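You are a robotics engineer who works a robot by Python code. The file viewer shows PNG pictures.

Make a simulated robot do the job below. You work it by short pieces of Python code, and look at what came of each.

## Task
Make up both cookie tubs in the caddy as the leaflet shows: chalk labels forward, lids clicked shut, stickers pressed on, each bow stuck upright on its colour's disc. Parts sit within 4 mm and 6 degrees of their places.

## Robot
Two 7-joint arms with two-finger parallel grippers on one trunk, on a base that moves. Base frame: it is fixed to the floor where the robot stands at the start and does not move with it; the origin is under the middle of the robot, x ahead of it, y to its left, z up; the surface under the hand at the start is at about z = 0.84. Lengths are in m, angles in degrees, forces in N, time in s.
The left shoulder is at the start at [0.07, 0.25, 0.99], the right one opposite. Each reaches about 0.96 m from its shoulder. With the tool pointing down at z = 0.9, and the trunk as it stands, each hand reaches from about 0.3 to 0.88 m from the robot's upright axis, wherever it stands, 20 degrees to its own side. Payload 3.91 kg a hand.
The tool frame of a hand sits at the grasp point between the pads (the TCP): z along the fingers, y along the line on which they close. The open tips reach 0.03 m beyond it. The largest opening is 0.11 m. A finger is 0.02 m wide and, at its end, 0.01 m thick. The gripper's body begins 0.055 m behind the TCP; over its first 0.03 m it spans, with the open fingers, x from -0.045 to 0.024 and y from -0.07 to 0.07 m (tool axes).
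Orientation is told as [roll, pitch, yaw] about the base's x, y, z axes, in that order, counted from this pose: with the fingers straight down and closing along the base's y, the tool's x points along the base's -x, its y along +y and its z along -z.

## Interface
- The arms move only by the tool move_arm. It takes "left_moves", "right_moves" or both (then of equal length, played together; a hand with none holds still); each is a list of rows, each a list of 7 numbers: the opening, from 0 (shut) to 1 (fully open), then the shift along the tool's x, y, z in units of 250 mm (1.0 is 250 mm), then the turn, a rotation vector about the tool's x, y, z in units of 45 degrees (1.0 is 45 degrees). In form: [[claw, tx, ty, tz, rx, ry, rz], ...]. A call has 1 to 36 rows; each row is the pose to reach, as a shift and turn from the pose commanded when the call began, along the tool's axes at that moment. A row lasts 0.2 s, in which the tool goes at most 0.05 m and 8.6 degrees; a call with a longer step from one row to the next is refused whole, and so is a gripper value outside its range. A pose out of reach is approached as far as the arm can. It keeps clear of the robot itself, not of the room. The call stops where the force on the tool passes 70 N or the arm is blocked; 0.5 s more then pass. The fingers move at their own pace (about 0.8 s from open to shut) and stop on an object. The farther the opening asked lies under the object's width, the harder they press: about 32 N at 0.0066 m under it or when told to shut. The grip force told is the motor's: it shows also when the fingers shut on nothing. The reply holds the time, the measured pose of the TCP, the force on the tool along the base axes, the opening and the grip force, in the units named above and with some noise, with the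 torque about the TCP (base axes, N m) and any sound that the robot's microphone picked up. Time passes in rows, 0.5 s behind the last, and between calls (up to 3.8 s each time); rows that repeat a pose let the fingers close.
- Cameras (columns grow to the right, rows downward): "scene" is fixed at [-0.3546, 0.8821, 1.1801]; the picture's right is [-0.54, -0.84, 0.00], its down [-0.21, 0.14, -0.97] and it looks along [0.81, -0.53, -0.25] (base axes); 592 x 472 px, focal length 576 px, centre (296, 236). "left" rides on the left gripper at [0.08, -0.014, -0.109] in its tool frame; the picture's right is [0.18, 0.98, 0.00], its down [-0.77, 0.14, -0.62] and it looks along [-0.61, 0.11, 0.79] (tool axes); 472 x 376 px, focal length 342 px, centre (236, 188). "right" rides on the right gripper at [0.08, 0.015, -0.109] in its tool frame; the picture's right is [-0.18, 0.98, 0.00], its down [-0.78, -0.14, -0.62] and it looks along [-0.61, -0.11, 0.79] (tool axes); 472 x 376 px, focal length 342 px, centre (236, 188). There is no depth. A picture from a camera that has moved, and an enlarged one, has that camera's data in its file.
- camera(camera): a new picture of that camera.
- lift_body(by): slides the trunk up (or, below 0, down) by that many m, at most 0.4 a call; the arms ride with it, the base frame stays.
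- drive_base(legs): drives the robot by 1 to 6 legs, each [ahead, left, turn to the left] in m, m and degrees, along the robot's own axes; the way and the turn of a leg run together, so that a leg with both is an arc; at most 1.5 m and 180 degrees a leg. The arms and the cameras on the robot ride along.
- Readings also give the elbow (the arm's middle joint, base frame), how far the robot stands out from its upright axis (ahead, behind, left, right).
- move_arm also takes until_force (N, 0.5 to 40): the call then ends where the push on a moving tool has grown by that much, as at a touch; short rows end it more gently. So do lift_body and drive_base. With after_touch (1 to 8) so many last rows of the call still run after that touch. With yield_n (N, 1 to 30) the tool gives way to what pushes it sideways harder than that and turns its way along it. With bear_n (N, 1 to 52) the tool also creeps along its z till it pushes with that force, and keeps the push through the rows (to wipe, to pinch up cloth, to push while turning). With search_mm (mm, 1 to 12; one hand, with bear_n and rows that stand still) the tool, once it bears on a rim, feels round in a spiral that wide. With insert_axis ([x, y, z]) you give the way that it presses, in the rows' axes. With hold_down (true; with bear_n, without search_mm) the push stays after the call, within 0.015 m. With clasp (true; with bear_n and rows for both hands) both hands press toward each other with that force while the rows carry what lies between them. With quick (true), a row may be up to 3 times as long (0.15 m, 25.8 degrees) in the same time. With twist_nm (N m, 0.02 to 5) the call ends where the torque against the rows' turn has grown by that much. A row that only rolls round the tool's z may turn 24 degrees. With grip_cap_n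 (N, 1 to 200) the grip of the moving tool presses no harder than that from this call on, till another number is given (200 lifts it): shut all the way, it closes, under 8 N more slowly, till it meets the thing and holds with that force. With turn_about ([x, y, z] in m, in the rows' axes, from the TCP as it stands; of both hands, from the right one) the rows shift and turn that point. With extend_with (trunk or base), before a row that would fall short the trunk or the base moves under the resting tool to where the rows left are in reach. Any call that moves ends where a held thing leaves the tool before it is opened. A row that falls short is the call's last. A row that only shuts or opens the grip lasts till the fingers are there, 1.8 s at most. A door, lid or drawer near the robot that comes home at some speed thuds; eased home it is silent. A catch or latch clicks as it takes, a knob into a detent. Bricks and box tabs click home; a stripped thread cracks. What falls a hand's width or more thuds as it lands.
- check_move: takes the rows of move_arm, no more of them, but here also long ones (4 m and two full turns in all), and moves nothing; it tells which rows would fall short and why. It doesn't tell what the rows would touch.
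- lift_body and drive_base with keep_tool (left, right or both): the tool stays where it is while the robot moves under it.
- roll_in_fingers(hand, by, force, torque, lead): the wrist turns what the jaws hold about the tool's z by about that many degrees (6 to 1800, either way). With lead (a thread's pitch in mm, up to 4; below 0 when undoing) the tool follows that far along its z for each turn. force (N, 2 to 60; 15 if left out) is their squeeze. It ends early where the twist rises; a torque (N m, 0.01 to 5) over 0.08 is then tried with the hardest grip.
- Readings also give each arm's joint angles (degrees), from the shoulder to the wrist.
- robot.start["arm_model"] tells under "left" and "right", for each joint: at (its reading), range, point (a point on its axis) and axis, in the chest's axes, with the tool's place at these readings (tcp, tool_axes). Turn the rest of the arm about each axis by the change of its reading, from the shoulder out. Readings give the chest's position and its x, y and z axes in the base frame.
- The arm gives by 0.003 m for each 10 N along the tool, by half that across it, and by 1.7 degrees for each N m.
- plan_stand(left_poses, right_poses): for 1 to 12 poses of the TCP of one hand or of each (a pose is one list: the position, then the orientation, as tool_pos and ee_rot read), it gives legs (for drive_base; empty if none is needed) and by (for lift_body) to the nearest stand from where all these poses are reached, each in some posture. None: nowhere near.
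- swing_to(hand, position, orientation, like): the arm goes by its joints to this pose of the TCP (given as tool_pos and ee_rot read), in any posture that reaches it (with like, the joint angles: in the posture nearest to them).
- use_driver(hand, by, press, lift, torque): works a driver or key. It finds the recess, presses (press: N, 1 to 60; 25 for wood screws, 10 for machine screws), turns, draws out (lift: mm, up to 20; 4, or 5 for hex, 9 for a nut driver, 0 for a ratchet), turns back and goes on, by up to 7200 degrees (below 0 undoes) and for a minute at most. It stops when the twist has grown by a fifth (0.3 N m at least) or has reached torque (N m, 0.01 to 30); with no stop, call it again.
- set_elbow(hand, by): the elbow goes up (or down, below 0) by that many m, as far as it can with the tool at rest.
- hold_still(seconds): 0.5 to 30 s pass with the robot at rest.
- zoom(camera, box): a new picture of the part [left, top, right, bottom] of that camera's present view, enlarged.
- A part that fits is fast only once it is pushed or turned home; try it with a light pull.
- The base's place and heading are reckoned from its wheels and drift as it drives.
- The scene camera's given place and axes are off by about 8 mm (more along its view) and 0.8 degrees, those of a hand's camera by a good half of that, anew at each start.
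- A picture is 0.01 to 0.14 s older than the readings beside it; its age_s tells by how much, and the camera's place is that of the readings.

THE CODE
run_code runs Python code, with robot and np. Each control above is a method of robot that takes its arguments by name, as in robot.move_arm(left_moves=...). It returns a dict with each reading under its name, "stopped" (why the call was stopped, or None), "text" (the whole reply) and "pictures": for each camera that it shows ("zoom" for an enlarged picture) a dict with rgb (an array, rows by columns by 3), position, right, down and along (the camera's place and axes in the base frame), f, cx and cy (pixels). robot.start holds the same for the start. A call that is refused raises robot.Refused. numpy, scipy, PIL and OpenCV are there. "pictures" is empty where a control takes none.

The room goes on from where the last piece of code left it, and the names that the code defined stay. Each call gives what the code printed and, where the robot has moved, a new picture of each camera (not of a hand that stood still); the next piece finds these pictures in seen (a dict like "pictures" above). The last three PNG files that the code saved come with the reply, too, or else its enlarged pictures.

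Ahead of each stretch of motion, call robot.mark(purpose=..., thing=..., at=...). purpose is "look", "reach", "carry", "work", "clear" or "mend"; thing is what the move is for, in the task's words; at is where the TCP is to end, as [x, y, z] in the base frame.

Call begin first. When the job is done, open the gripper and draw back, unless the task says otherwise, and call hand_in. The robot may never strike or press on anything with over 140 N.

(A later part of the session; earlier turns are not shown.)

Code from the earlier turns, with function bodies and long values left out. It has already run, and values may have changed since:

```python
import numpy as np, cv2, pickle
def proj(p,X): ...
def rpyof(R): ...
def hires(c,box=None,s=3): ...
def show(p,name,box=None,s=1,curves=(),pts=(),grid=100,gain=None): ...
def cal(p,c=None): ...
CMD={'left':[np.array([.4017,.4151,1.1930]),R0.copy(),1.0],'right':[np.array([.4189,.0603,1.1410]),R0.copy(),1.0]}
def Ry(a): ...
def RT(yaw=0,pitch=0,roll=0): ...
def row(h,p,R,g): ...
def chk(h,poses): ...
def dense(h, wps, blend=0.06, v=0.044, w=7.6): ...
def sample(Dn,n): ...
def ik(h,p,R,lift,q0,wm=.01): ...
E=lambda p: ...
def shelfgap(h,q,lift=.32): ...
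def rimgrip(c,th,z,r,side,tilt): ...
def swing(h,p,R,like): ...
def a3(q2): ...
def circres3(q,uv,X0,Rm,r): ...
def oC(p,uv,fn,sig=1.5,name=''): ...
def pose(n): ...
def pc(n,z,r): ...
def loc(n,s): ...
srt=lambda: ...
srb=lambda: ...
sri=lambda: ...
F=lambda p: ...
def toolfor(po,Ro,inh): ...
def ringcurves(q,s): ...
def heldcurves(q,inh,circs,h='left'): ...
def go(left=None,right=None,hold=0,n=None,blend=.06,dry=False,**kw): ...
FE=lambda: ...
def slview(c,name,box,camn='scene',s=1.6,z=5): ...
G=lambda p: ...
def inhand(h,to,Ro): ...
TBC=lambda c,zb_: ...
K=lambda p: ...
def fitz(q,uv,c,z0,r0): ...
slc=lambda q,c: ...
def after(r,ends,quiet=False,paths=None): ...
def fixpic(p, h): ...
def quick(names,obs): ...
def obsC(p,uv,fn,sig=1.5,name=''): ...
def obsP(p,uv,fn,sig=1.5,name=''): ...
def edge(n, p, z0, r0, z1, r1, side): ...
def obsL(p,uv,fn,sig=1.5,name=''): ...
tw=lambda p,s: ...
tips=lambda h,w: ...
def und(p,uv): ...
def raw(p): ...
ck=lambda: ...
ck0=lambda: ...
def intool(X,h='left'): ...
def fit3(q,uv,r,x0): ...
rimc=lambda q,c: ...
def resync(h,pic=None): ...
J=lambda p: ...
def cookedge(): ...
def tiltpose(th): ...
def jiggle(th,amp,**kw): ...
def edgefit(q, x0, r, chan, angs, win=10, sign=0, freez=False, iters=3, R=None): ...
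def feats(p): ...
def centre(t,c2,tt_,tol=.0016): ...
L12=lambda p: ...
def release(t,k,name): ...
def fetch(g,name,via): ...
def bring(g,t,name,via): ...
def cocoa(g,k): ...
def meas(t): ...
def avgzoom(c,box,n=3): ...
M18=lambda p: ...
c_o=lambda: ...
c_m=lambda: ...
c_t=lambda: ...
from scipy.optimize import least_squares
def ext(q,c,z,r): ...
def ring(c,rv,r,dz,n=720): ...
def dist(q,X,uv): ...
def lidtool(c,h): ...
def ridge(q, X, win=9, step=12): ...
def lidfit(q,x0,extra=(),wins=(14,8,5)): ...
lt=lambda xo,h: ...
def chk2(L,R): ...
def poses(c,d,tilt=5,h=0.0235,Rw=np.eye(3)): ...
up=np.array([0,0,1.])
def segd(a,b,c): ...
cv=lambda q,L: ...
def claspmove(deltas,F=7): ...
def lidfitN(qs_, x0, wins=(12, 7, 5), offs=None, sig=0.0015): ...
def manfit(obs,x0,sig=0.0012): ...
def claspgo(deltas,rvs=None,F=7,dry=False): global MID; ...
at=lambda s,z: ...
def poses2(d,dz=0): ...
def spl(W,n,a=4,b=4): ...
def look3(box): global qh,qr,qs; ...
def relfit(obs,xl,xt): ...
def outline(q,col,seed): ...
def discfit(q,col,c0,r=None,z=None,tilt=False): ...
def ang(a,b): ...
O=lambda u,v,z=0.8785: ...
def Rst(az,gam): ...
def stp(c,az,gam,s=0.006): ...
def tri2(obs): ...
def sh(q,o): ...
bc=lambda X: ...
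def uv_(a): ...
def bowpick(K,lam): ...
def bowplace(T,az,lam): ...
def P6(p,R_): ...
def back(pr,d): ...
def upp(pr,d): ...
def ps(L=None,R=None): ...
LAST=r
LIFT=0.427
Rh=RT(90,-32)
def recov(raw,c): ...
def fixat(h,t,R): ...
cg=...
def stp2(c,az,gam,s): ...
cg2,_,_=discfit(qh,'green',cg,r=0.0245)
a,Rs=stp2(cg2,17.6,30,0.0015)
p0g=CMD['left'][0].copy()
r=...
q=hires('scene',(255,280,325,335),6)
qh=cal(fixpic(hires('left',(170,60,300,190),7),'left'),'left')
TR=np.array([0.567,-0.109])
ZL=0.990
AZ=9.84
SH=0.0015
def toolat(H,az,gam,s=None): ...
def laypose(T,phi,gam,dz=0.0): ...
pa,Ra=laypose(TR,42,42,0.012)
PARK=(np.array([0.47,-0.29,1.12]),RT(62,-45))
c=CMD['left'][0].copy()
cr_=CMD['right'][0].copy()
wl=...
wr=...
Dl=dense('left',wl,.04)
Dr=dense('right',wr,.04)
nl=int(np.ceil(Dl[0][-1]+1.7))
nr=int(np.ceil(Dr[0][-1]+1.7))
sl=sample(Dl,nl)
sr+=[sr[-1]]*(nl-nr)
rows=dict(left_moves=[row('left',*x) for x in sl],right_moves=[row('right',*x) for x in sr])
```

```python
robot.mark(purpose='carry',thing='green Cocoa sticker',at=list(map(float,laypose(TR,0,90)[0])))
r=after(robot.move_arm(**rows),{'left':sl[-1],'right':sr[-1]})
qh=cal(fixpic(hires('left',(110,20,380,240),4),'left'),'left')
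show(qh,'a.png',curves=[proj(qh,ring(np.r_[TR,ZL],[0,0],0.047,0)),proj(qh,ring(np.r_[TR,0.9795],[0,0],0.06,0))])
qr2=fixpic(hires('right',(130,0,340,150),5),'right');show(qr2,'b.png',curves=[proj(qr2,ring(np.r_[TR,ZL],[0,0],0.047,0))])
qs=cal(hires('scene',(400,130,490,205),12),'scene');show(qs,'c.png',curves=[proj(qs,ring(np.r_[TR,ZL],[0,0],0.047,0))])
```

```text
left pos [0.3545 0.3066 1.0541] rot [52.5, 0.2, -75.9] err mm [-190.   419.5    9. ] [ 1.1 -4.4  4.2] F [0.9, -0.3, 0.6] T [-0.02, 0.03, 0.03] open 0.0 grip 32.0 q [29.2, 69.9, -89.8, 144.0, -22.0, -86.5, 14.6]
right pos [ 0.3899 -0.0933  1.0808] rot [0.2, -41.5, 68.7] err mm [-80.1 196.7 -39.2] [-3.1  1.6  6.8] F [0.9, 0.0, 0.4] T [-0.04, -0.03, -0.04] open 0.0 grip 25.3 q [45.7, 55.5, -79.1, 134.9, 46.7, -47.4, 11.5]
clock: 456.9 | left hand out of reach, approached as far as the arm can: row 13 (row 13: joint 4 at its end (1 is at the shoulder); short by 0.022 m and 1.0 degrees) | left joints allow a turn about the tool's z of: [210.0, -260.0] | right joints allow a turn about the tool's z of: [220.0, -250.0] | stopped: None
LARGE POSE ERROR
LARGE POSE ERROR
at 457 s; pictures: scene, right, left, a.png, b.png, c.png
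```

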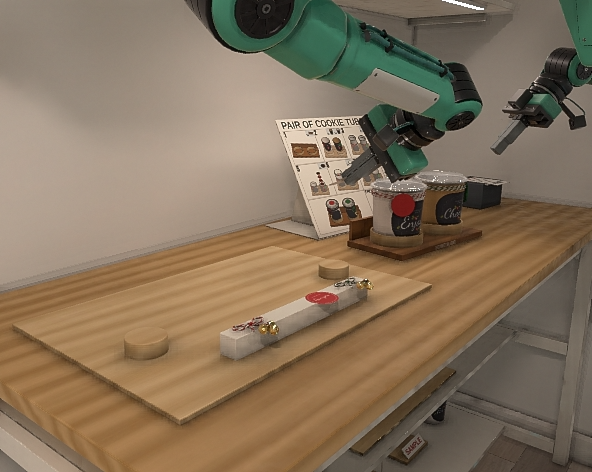

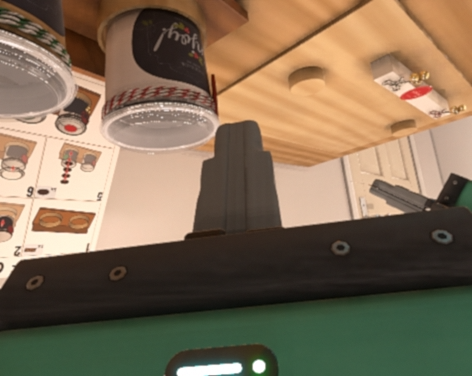

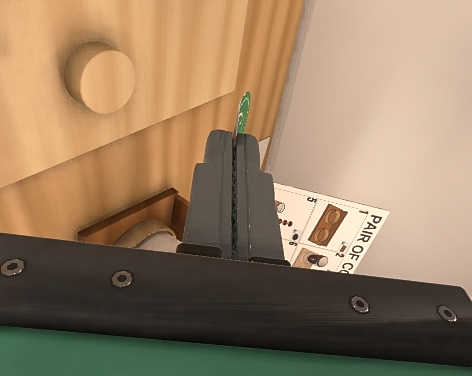

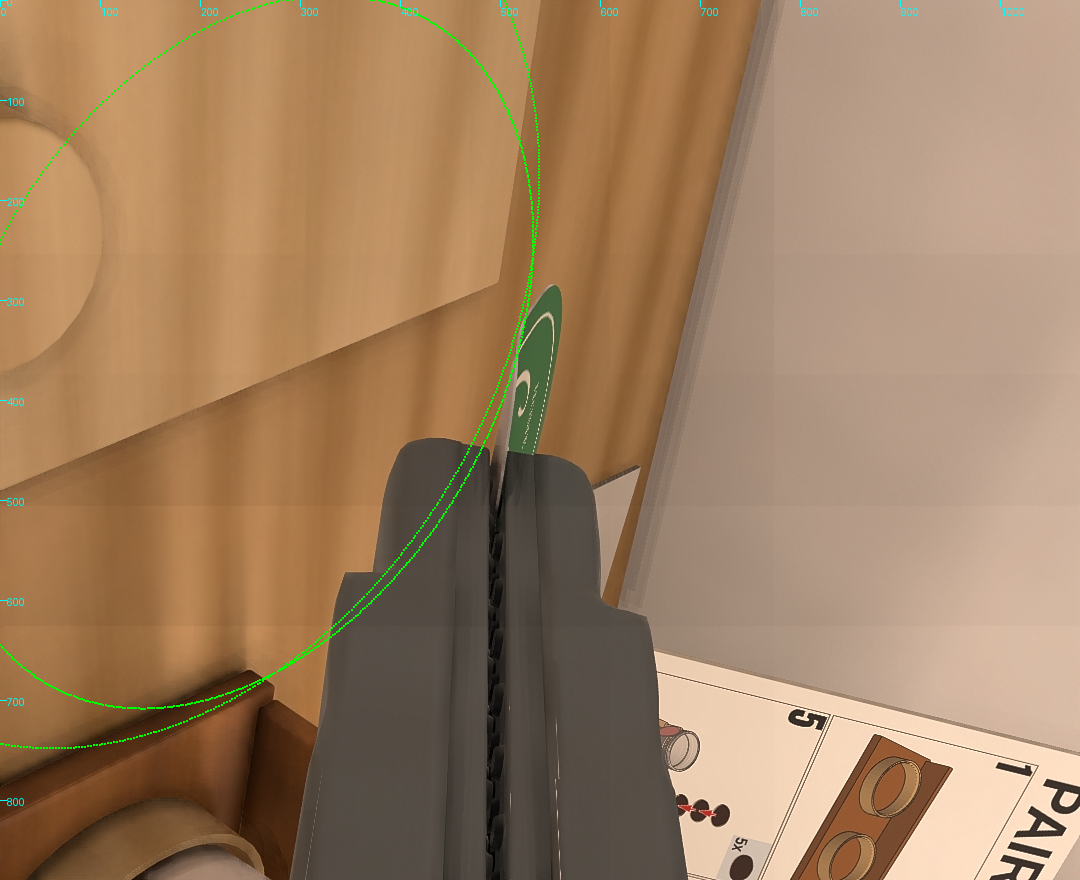

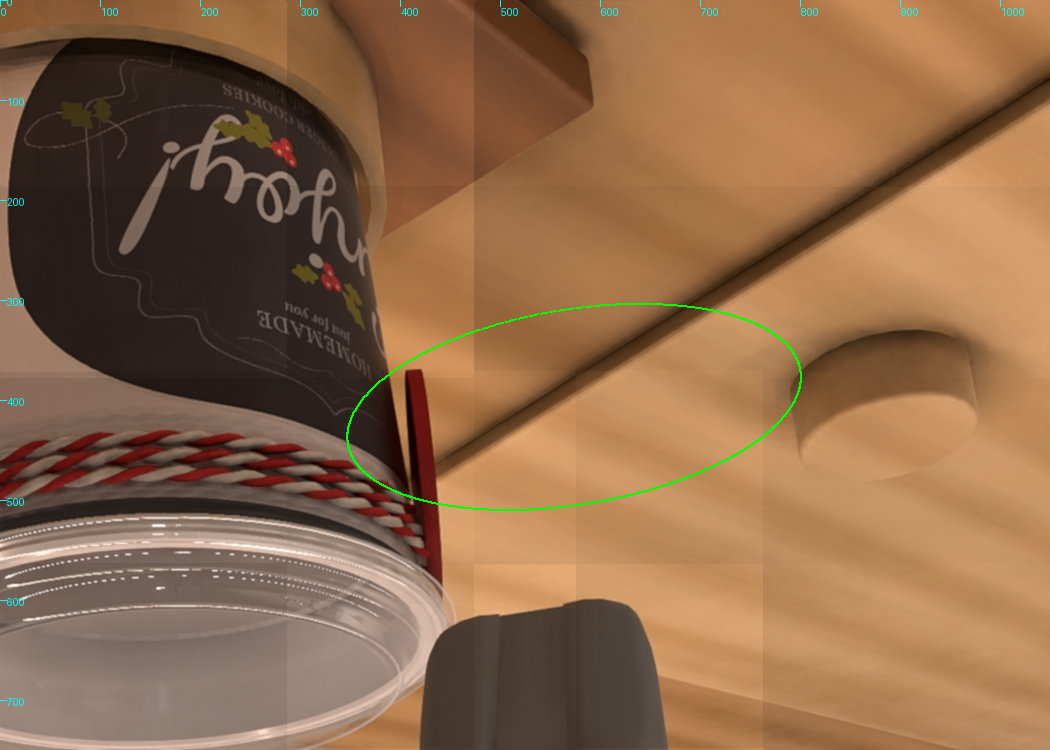

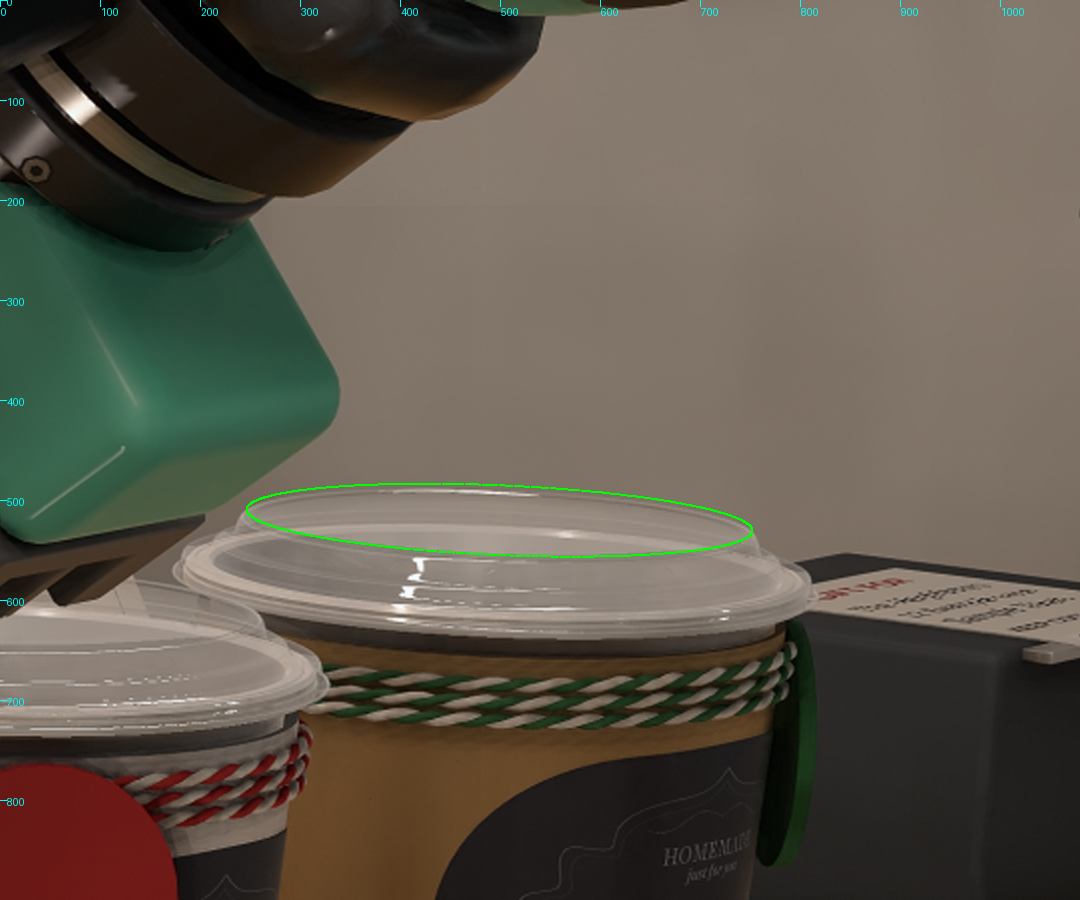

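```python
print(r['text'])
print(sl[11][0],sl[12][0],sr[12][0],rpyof(sr[12][1]),rpyof(sl[12][1]))
```

```text
clock: 456.9
left_tool_pos: [0.3545, 0.3066, 1.0541]
left_ee_rot: [52.5, 0.2, -75.9]
left_force: [0.9, -0.3, 0.6]
left_torque: [-0.02, 0.03, 0.03]
left_opening: 0.0
left_grasp_force: 32.0
left_joint angles: [29.2, 69.9, -89.8, 144.0, -22.0, -86.5, 14.6]
left_elbow: [0.1451, 0.6188, 1.2752]
left hand out of reach, approached as far as the arm can: row 13 (row 13: joint 4 at its end (1 is at the shoulder); short by 0.022 m and 1.0 degrees)
right_tool_pos: [0.3899, -0.0933, 1.0808]
right_ee_rot: [0.2, -41.5, 68.7]
right_force: [0.9, 0.0, 0.4]
right_torque: [-0.04, -0.03, -0.04]
right_opening: 0.0
right_grasp_force: 25.3
right_joint angles: [45.7, 55.5, -79.1, 134.9, 46.7, -47.4, 11.5]
right_elbow: [0.2459, -0.5692, 1.2438]
left joints allow a turn about the tool's z of: [210.0, -260.0]
right joints allow a turn about the tool's z of: [220.0, -250.0]
trunk travel left (down, up): [-0.847, 0.093]
robot x, y, heading: [0.0002, -0.0024, -0.1]
stands out: [0.436, 0.29, 0.683, 0.641]
chest position: [0.0032, 0.0, 1.4109]
chest axes: [[1.0, -0.0001, -0.0022], [0.0001, 1.0, -0.0003], [0.0022, 0.0003, 1.0]]
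[0.3498 0.3152 1.0515] [0.3641 0.2884 1.0596] [ 0.3872 -0.0912  1.0869] [ -0.0657 -40.8583  68.669 ] [ 51.8325   0.0058 -76.1742]
at 457 s; pictures: none, as the robot has not moved
```

```python
resync('left');resync('right')
pa,Ra=laypose(TR,42,50,0.015)
wl=[(np.array([0.43,0.27,1.06]),Rst(12,50),0,0.7),(np.array([0.52,0.06,1.075]),Ra,0,0.9),(pa+up*0.02,Ra,0,0.8),(pa,Ra,0,0.4)]
wr=[(PARK[0],PARK[1],0,1.0)]
def both(wl,wr,blend=.04,lagl=0,lagr=0,hold=0):
    Dl=dense('left',wl,blend);Dr=dense('right',wr,blend)
    sl=[tuple(CMD['left'])]*lagl+sample(Dl,int(np.ceil(Dl[0][-1]+1.7)));sr=[tuple(CMD['right'])]*lagr+sample(Dr,int(np.ceil(Dr[0][-1]+1.7)))
    n=max(len(sl),len(sr))+hold;sl+=[sl[-1]]*(n-len(sl));sr+=[sr[-1]]*(n-len(sr))
    rows=dict(left_moves=[row('left',*x) for x in sl],right_moves=[row('right',*x) for x in sr])
    print(n,'min dist',round(min(np.linalg.norm(a[0]-b[0]) for a,b in zip(sl,sr)),3),robot.check_move(**rows)['text'][:300])
    return rows,sl,sr
def jchk(h,seq):
    q_=np.array(LAST[h+'_joint angles']) if h+'_joint angles' in LAST else None
    out=[]
    for x in seq:
        q_,e,m,el=ik(h,x[0],x[1],LIFT,q_);out.append((round(q_[3]),round(e,3),round(m)))
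    print(h,out)
rows,sl,sr=both(wl,wr)
jchk('left',sl[::2]+[laypose(TR,20,70),laypose(TR,0,90)])
```

```text
resync [0.3545 0.3066 1.0541] [ 52.5   0.2 -75.9]
resync [ 0.3899 -0.0933  1.0808] [  0.2 -41.5  68.7]
17 min dist 0.204 every row is in reach
left [(143, np.float64(0.0), 1), (139, np.float64(0.0), 5), (134, np.float64(0.0), 10), (129, np.float64(0.0), 15), (121, np.float64(0.0), 22), (113, np.float64(0.0), 23), (104, np.float64(0.0), 24), (94, np.float64(0.0), 23), (91, np.float64(0.0), 23), (85, np.float64(0.0), 24), (74, np.float64(0.0), 24)]
at 457 s; pictures: scene
```

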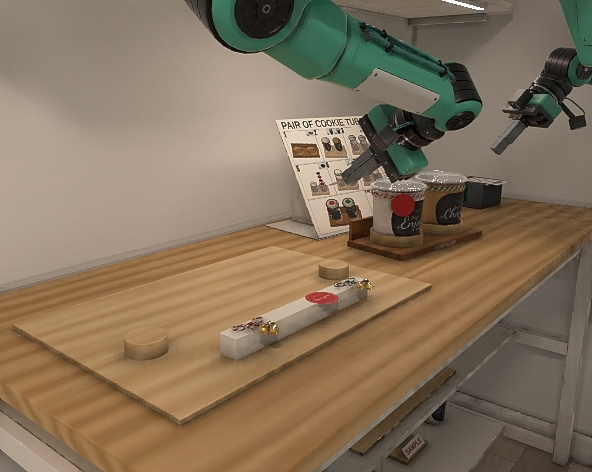

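```python
r=after(robot.move_arm(**rows),{'left':sl[-1],'right':sr[-1]})
def look3s(T):
    global qh,qr2,qs
    cur=[ring(np.r_[T,ZL],[0,0],0.047,0),ring(np.r_[T,0.9795],[0,0],0.06,0)]
    qh=cal(fixpic(hires('left',(90,20,380,250),4),'left'),'left');show(qh,'a.png',curves=[proj(qh,c) for c in cur])
    u,v=proj(fixpic(seen['right'],'right'),np.r_[T,ZL])[0]
    qr2=fixpic(hires('right',(int(max(u-75,0)),int(max(v-50,0)),int(u+75),int(v+70)),6),'right');show(qr2,'b.png',curves=[proj(qr2,c) for c in cur[:1]])
    u,v=proj(cal(seen['scene'],'scene'),np.r_[T,ZL])[0]
    qs=cal(hires('scene',(int(u-40),int(v-35),int(u+40),int(v+25)),12),'scene');show(qs,'c.png',curves=[proj(qs,c) for c in cur[:1]])
look3s(TR)
```

```text
left pos [ 0.5499 -0.1119  1.0494] rot [40.1, 0.0, -79.9] err mm [ 2.3  0.5 -1.8] [ 0.  -0.1  0.3] F [0.5, -0.6, 0.2] T [-0.01, 0.02, 0.01] open 0.0 grip 32.2 q [52.8, 1.0, -83.4, 92.0, 12.4, -98.8, 1.6]
right pos [ 0.471  -0.2888  1.1206] rot [0.1, -44.9, 62.3] err mm [1.  1.2 0.6] [-0.1  0.1  0.4] F [-0.2, -1.2, -0.2] T [-0.01, 0.02, 0.01] open 0.0 grip 24.7 q [51.4, 80.4, -75.0, 123.4, 94.9, -32.8, -32.6]
clock: 461.4 | left joints allow a turn about the tool's z of: [220.0, -120.0] | right joints allow a turn about the tool's z of: [200.0, -140.0] | stopped: None
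at 461 s; pictures: scene, right, left, a.png, b.png, c.png
```

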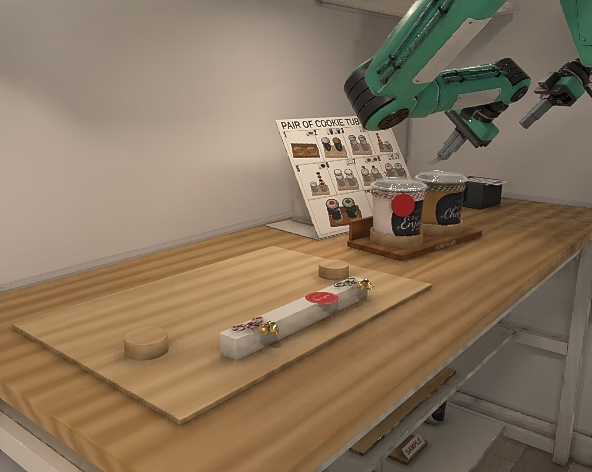

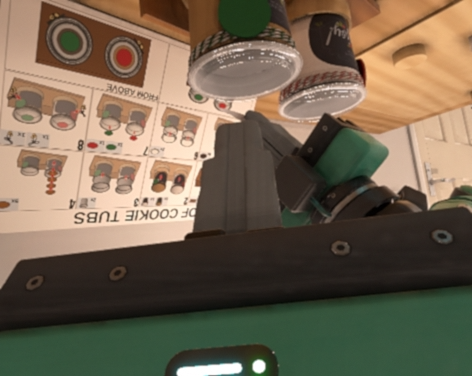

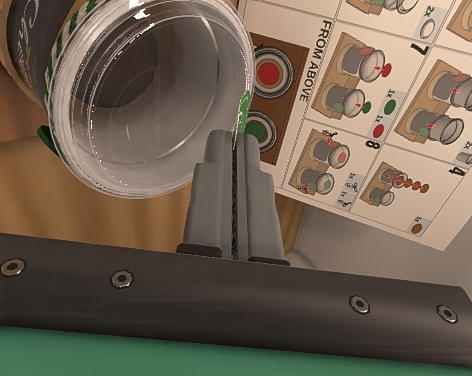

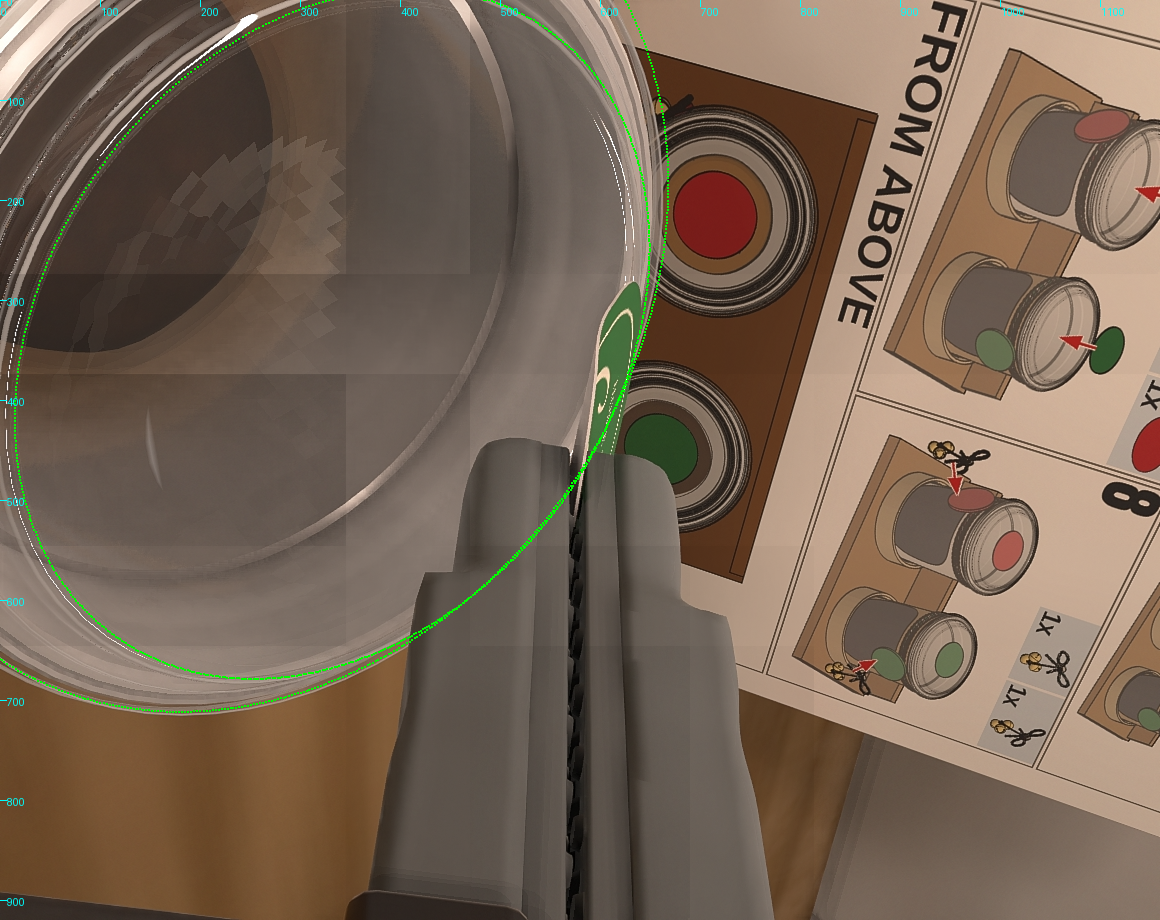

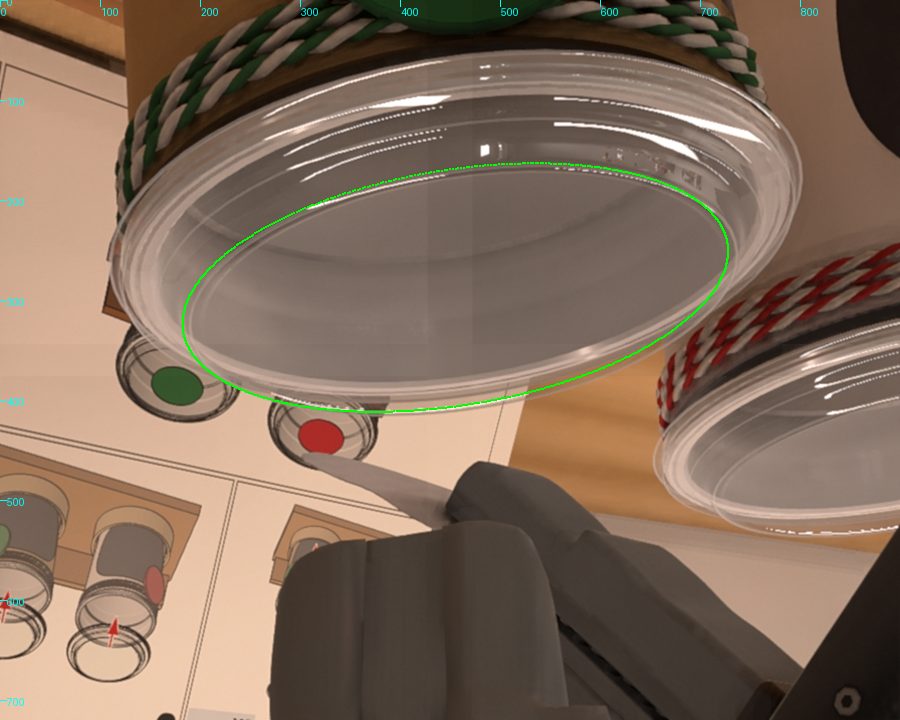

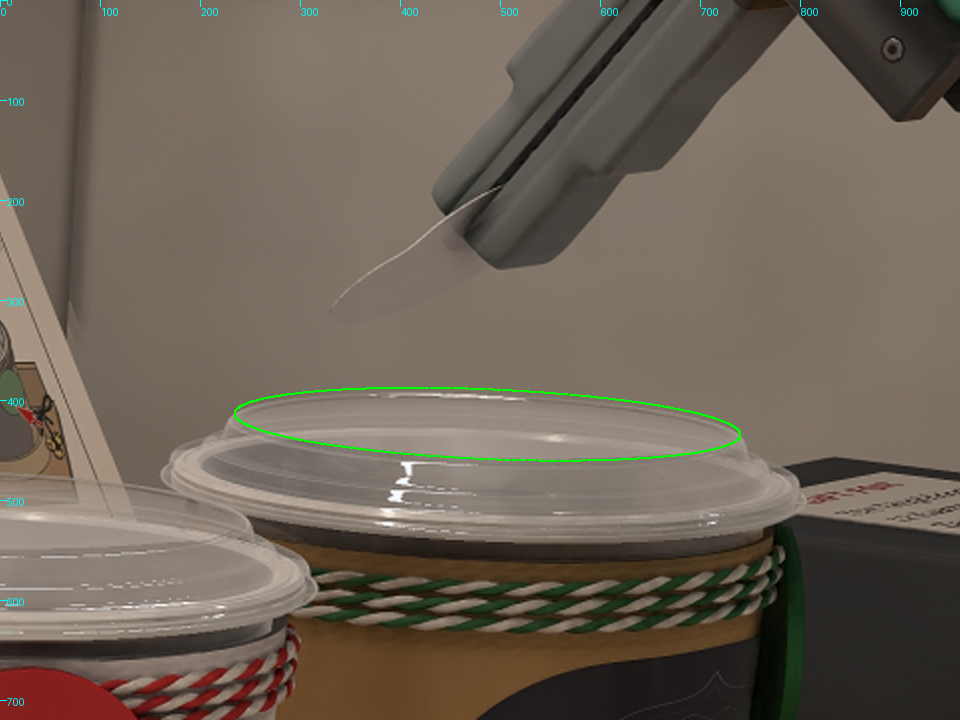

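```python
T_=TR-uv_(AZ)[:2]*0.001
seq=[laypose(T_,40,52,0.002),laypose(T_,30,62),laypose(T_,20,72),laypose(T_,12,81),laypose(T_,6,88)]
r=go(left=[(a_,b_,0,0.3) for a_,b_ in seq[:1]]+[(a_,b_,0,0.6) for a_,b_ in seq[1:]],blend=0.003,hold=1)
look3s(TR)
```

```text
left pos [ 0.5592 -0.1102  1.0238] rot [2.0, 0.2, -80.0] err mm [ 1.6  0.4 -1.6] [0.2 0.  0.2] F [-0.8, -0.2, 0.2] T [0.02, 0.0, 0.05] open 0.0 grip 32.6 q [50.9, -1.9, -66.1, 76.4, 43.3, -99.6, -14.7]
clock: 464.1 | left joints allow a turn about the tool's z of: [170.0, -130.0] | stopped: None
at 464 s; pictures: scene, left, a.png, b.png, c.png
```

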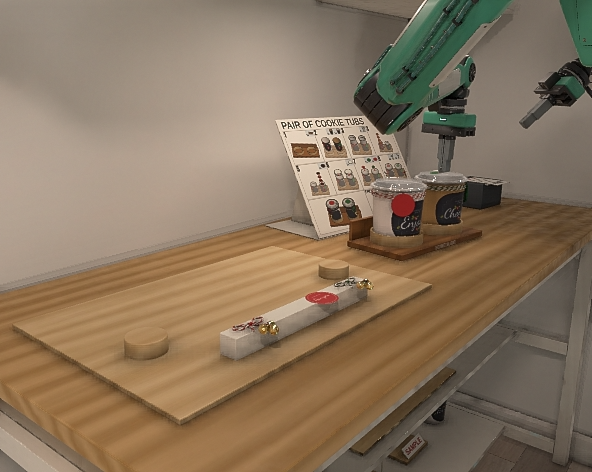

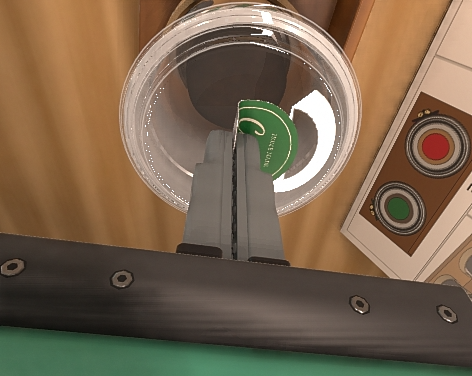

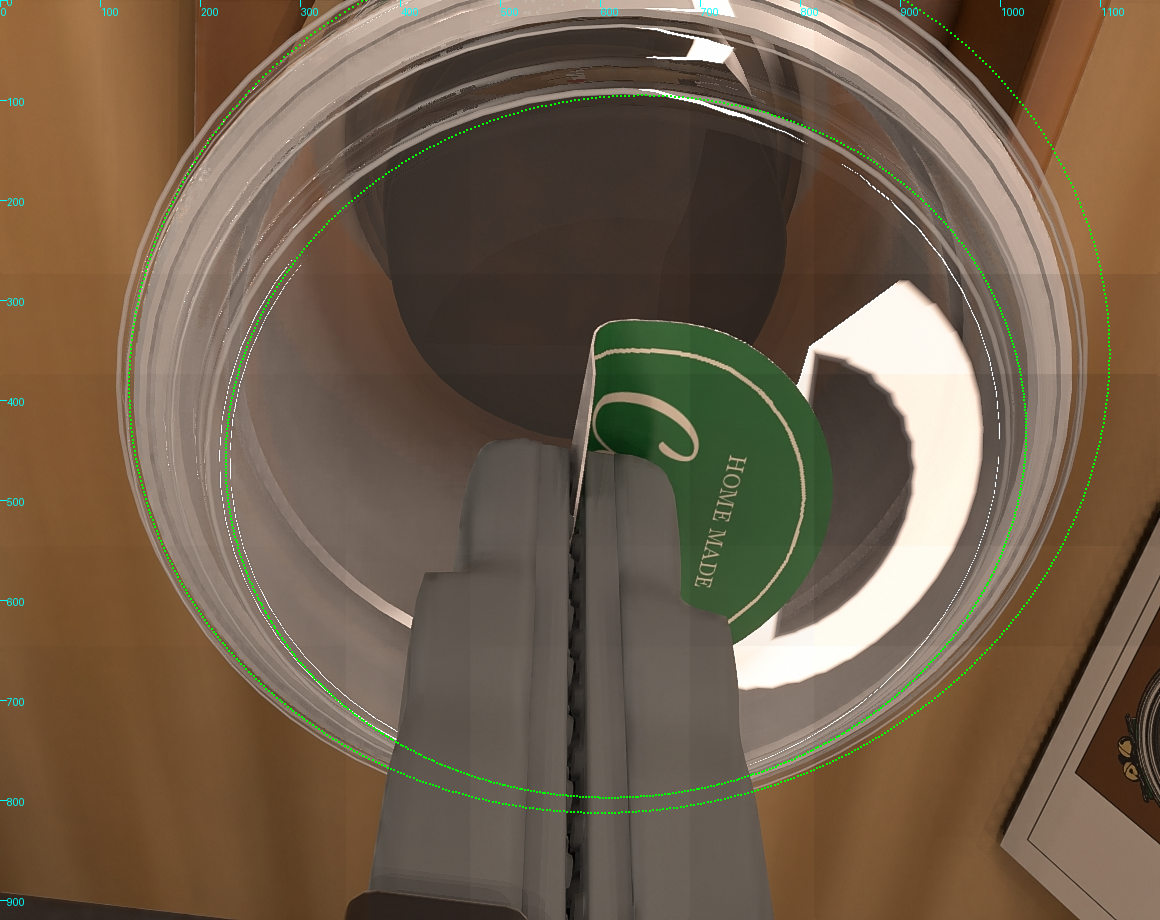

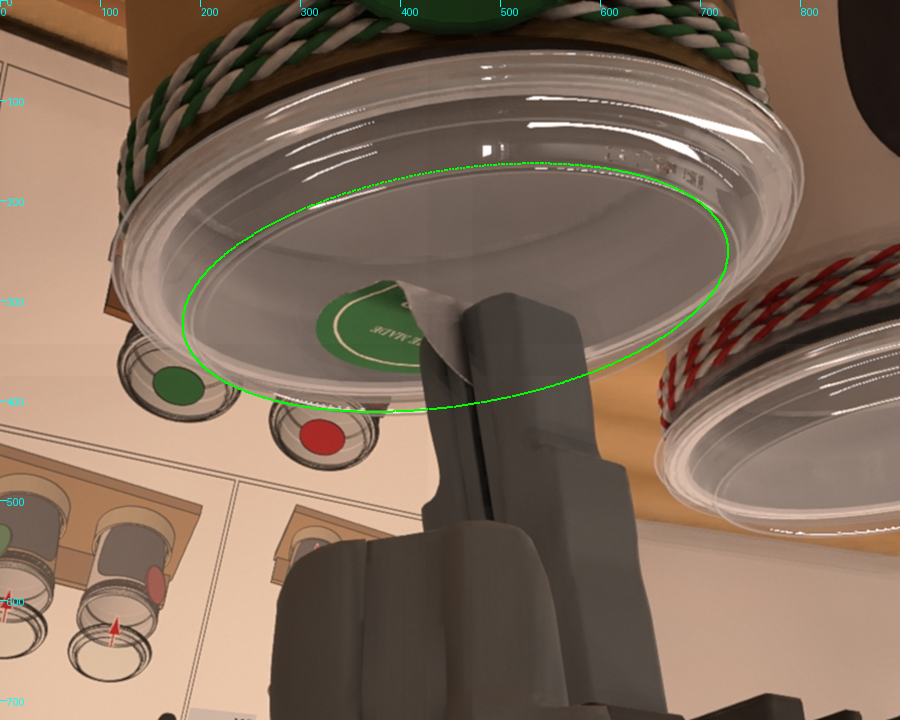

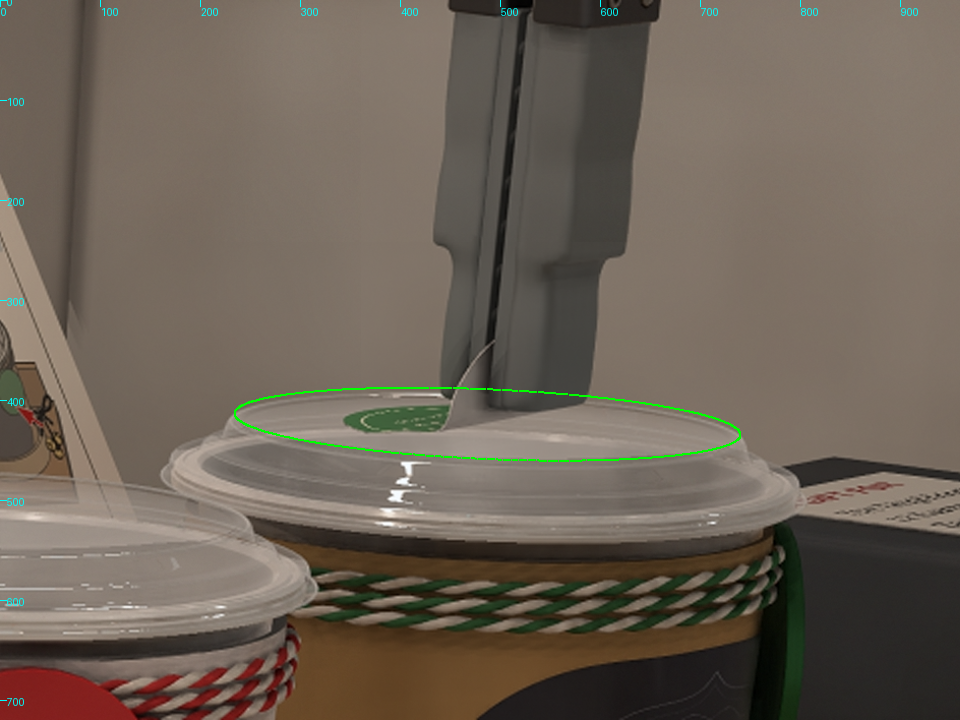

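```python
from scipy.ndimage import map_coordinates,gaussian_filter
def outerfit(q,T,z=0.978,r0=0.0605,skip=None,show_=None):
    a=q['rgb'].astype(float);sat=(a[...,2]+3)/(a[...,0]+3);sat=gaussian_filter(sat,1.0)
    H,W=sat.shape;pts=[]
    for th in np.radians(np.arange(0,360,4)):
        rr=np.linspace(r0+0.0045,r0-0.004,120)
        X=np.c_[T[0]+rr*np.cos(th),T[1]+rr*np.sin(th),np.full(120,z)];uv=proj(q,X)
        if uv.min()<3 or uv[:,0].max()>W-3 or uv[:,1].max()>H-3: continue
        if skip is not None and skip(uv[60]): continue
        pr=map_coordinates(sat,[uv[:,1]-.5,uv[:,0]-.5],order=1);b=pr[:12].mean()
        if pr[:12].std()>0.012 or b>0.6: continue
        k=np.argmax(pr>b+0.06)
        if k>12: pts.append(uv[k])
    pts=np.array(pts)
    s=least_squares(lambda x:dist(q,ring(np.r_[x[:2],z],[0,0],x[2],0),pts),[T[0],T[1],r0],x_scale=1e-3,loss='cauchy')
    print('lid',s.x,len(pts),np.median(abs(s.fun)));return s.x,pts
qh=cal(fixpic(hires('left',(105,0,375,235),4),'left'),'left')
L_,pts=outerfit(qh,TR-uv_(AZ)[:2]*0.002,skip=lambda uv:330<uv[0]<700 and uv[1]>600)
uv=outline(qh,'green',(720,520));uv=uv[(uv[:,0]>570)&~((uv[:,0]<685)&(uv[:,1]>500))]
Ss={}
for z in (0.989,0.990,0.991):
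    s=least_squares(lambda x:dist(qh,ring(np.r_[x[:2],z],[0,0],0.0245,0),uv),TR,x_scale=1e-3,loss='cauchy');Ss[z]=s.x
    d=np.r_[s.x-L_[:2],0];print(z,s.x,np.median(abs(s.fun)),'n,t mm',round(d@uv_(AZ)*1e3,2),round(d@uv_(AZ+90)*1e3,2))
show(qh,'a.png',pts=np.vstack([pts,uv]),curves=[proj(qh,ring(np.r_[L_[:2],0.978],[0,0],L_[2],0)),proj(qh,ring(np.r_[L_[:2],ZL],[0,0],0.0465,0)),proj(qh,ring(np.r_[L_[:2],ZL],[0,0],0.0245,0))])
print(CMD['left'][0])
```

```text
lid [ 0.5653 -0.1102  0.0602] 62 1.3182549974309012
0.989 [ 0.5673 -0.1097] 0.36268074705233055 n,t mm 2.14 0.12
0.99 [ 0.5669 -0.1093] 0.4141748667866931 n,t mm 1.78 0.63
0.991 [ 0.5665 -0.1089] 0.4712296654461981 n,t mm 1.42 1.13
[ 0.5581 -0.1105  1.0251]
at 464 s; pictures: a.png
```

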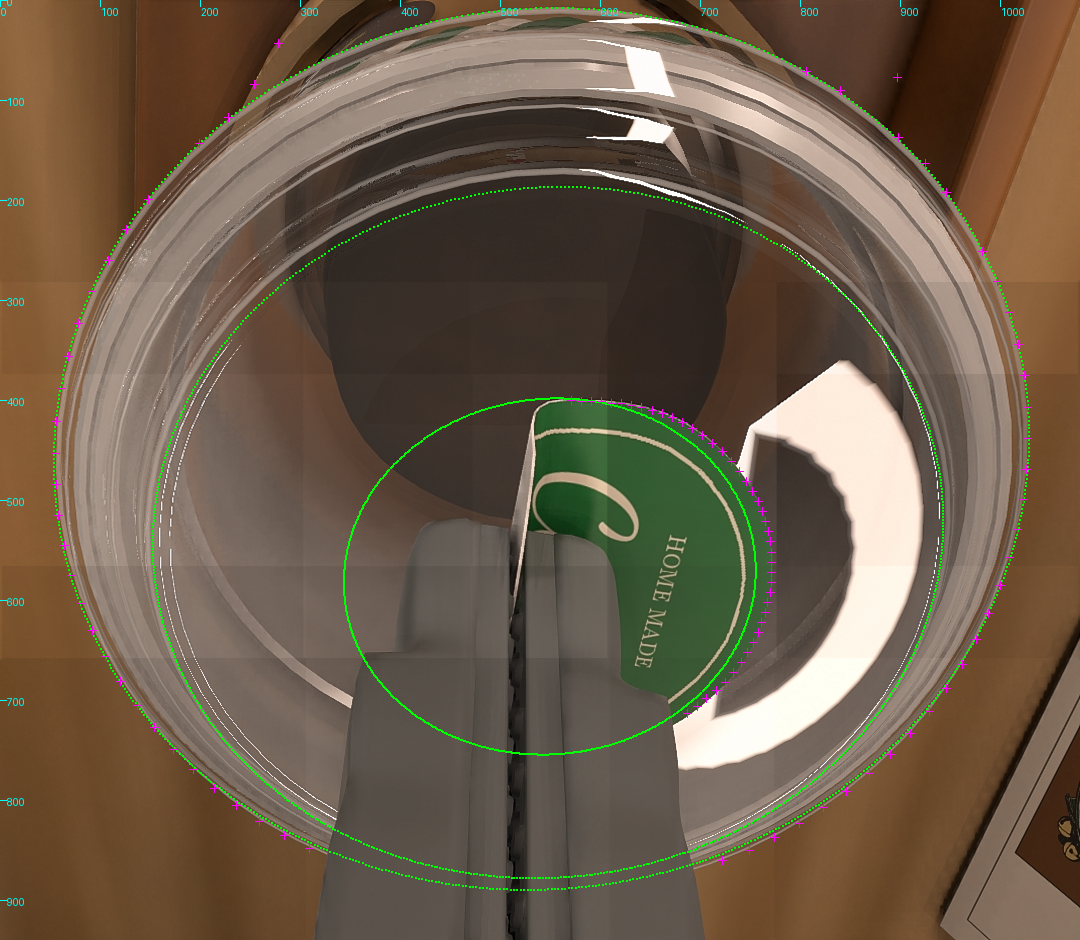

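```python
c=CMD['left'][0].copy();Rv=Rst(AZ,90)
tipc=c+CMD['left'][1][:,2]*0.0316
c1_=tipc-uv_(AZ)*0.0023+uv_(AZ+90)*0.0004-Rv[:,2]*0.0316
r=go(left=[(c1_-up*0.001,Rv,0,0.1),(c1_-up*0.011,Rv,0,0.03)],blend=0.0005,until_force=3)
print(CMD['left'][0])
def meas_st(T,col='green',seed=(720,520),dz=0.010):
    global qh
    qh=cal(fixpic(hires('left',(105,0,375,235),4),'left'),'left')
    L_,pts=outerfit(qh,T,skip=lambda uv:330<uv[0]<700 and uv[1]>600)
    uv=outline(qh,col,seed);uv=uv[(uv[:,0]>570)&~((uv[:,0]<685)&(uv[:,1]>500))]
    z=0.978+dz
    s=least_squares(lambda x:dist(qh,ring(np.r_[x[:2],z],[0,0],0.0245,0),uv),T,x_scale=1e-3,loss='cauchy')
    d=np.r_[s.x-L_[:2],0];print(s.x,np.median(abs(s.fun)),'n,t mm',round(d@uv_(AZ)*1e3,2),round(d@uv_(AZ+90)*1e3,2))
    show(qh,'a.png',pts=np.vstack([pts,uv]),curves=[proj(qh,ring(np.r_[L_[:2],0.978],[0,0],L_[2],0)),proj(qh,ring(np.r_[L_[:2],z],[0,0],0.0465,0)),proj(qh,ring(np.r_[L_[:2],z],[0,0],0.0245,0))])
    return d,L_
d,L_=meas_st(L_[:2])
qs=cal(hires('scene',(425,160,465,190),24),'scene');show(qs,'c.png')
```

```text
left pos [ 0.559  -0.1099  1.0226] rot [0.1, -0.1, -79.9] err mm [0. 0. 0.] [0. 0. 0.] F [0.5, 0.2, -0.5] T [0.04, -0.03, 0.0] open 0.0 grip 32.2 q [50.6, -2.0, -65.4, 75.7, 44.6, -99.7, -15.4]
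clock: 465.9 | left joints allow a turn about the tool's z of: [170.0, -130.0] | stopped in row 6 (left hand): the force on the tool changed by as much as was asked; the commanded pose now lies on the row's line, as far along as the tool got | stopped: stopped in row 6 (left hand): the force on the tool changed by as much as was asked; the commanded pose now lies on the row's line, as far along as the tool got
cmd now left [ 0.5569 -0.1103  1.0226] off line 0.0022
[ 0.5569 -0.1103  1.0226]
lid [ 0.5649 -0.11    0.0603] 58 1.3421204547945875
[ 0.5652 -0.1098] 0.3356350772053158 n,t mm 0.39 0.1
at 466 s; pictures: scene, a.png, c.png
```

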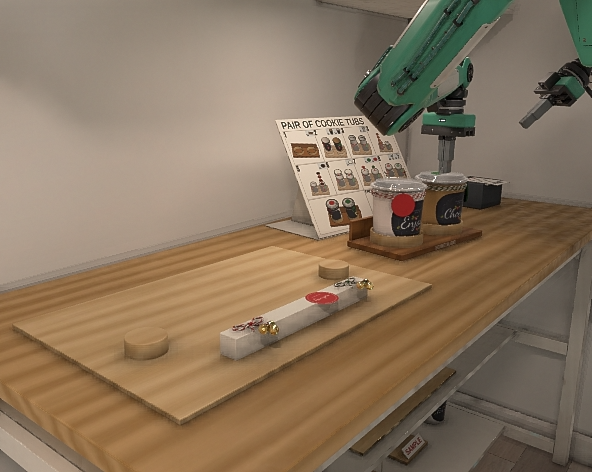

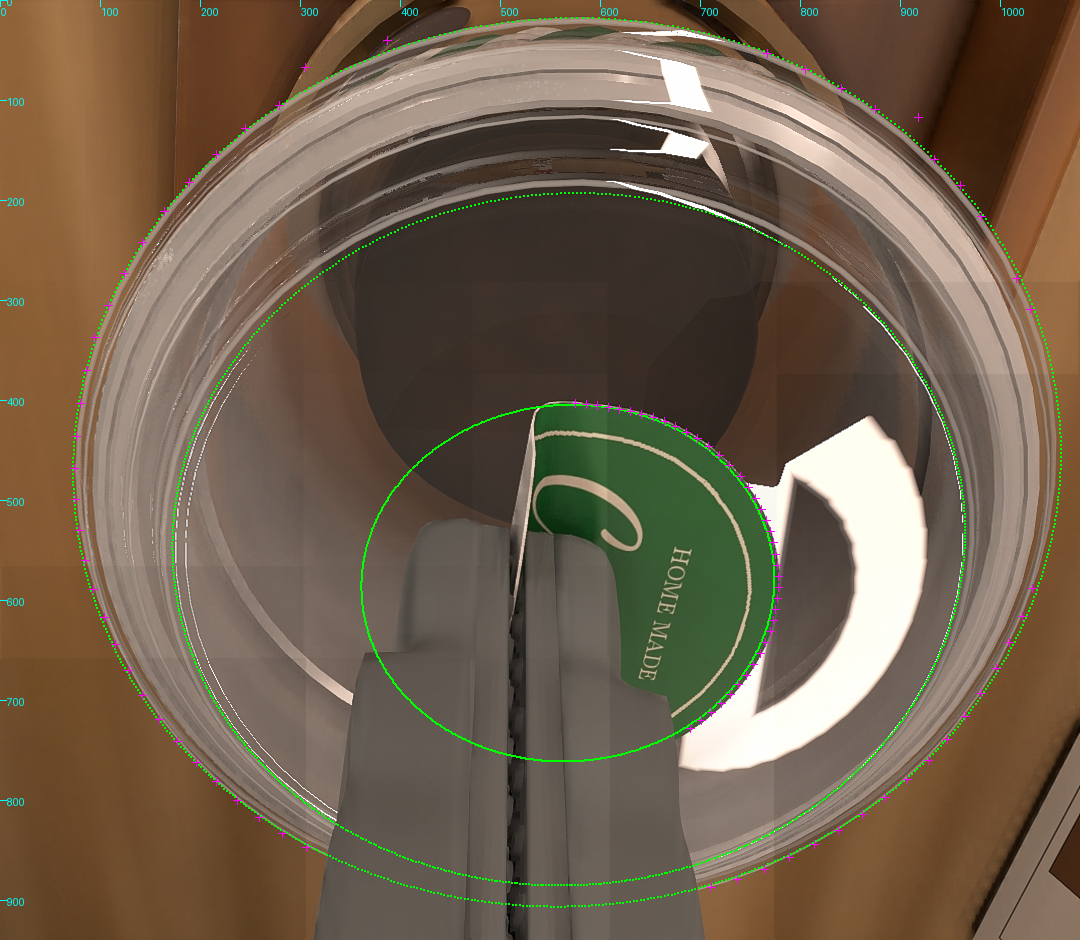

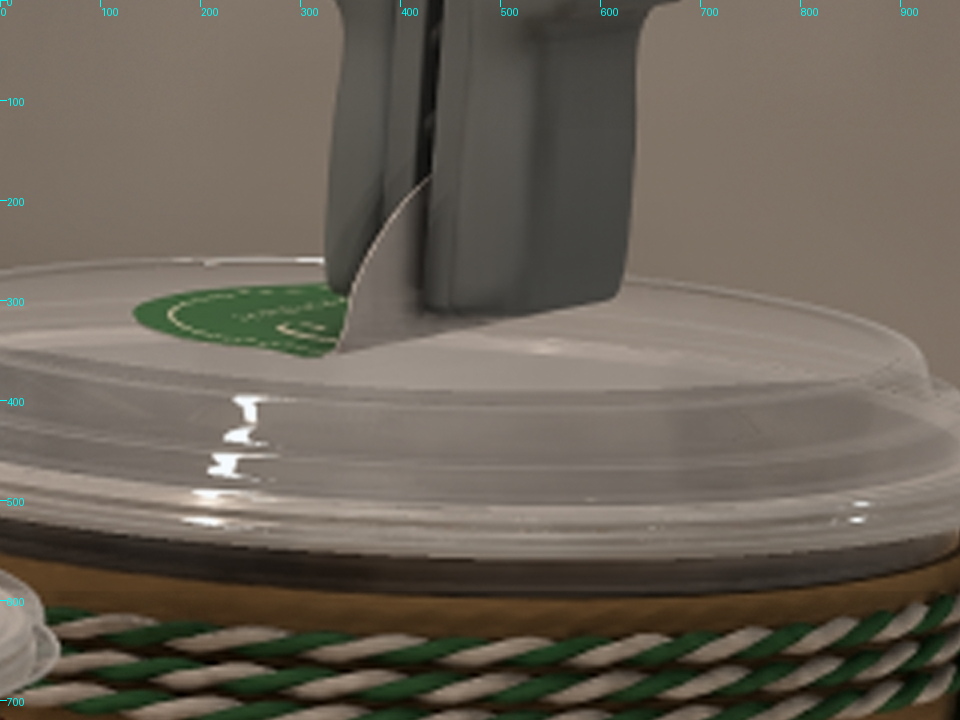

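```python
c=CMD['left'][0].copy();Rv=CMD['left'][1].copy()
robot.mark(purpose='work',thing='green Cocoa sticker',at=list(map(float,c)))
zs=[-0.0015,-0.003,-0.0042,-0.0048,-0.0048,-0.0048,-0.0048]
r=after(robot.move_arm(left_moves=[row('left',c+up*z,Rv,0) for z in zs]),{'left':(c+up*zs[-1],Rv,0.)})
print(r['text'][:330])
qs=cal(hires('scene',(425,160,465,190),24),'scene');show(qs,'c.png')
d,L_=meas_st(L_[:2],dz=0.011)
```

```text
left pos [ 0.5584 -0.1094  1.0231] rot [0.1, 0.0, -79.9] err mm [1.5 0.9 5.3] [ 0.  -0.1  0.3] F [-1.2, -0.7, 8.9] T [0.25, 0.03, 0.01] open 0.0001 grip 31.4 q [50.6, -2.0, -65.5, 75.5, 44.5, -99.7, -15.5]
clock: 467.4 | left joints allow a turn about the tool's z of: [170.0, -130.0] | stopped: None
clock: 467.4
left_tool_pos: [0.5584, -0.1094, 1.0231]
left_ee_rot: [0.1, 0.0, -79.9]
left_force: [-1.2, -0.7, 8.9]
left_mean force: [0.1, 0.1, 8.32]
left_torque: [0.25, 0.03, 0.01]
left_opening: 0.0001
left_grasp_force: 31.4
left_joint angles: [50.6, -2.0, -65.5, 75.5, 44.5, -99.7, -15.5]
left_elbow: [0.3832, 0.2187, 1.1652]
rig
lid [ 0.5646 -0.1086  0.0588] 57 1.7378472894080872
[ 0.5634 -0.108 ] 0.7255353563830158 n,t mm -1.05 0.81
at 467 s; pictures: scene, c.png, a.png
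```

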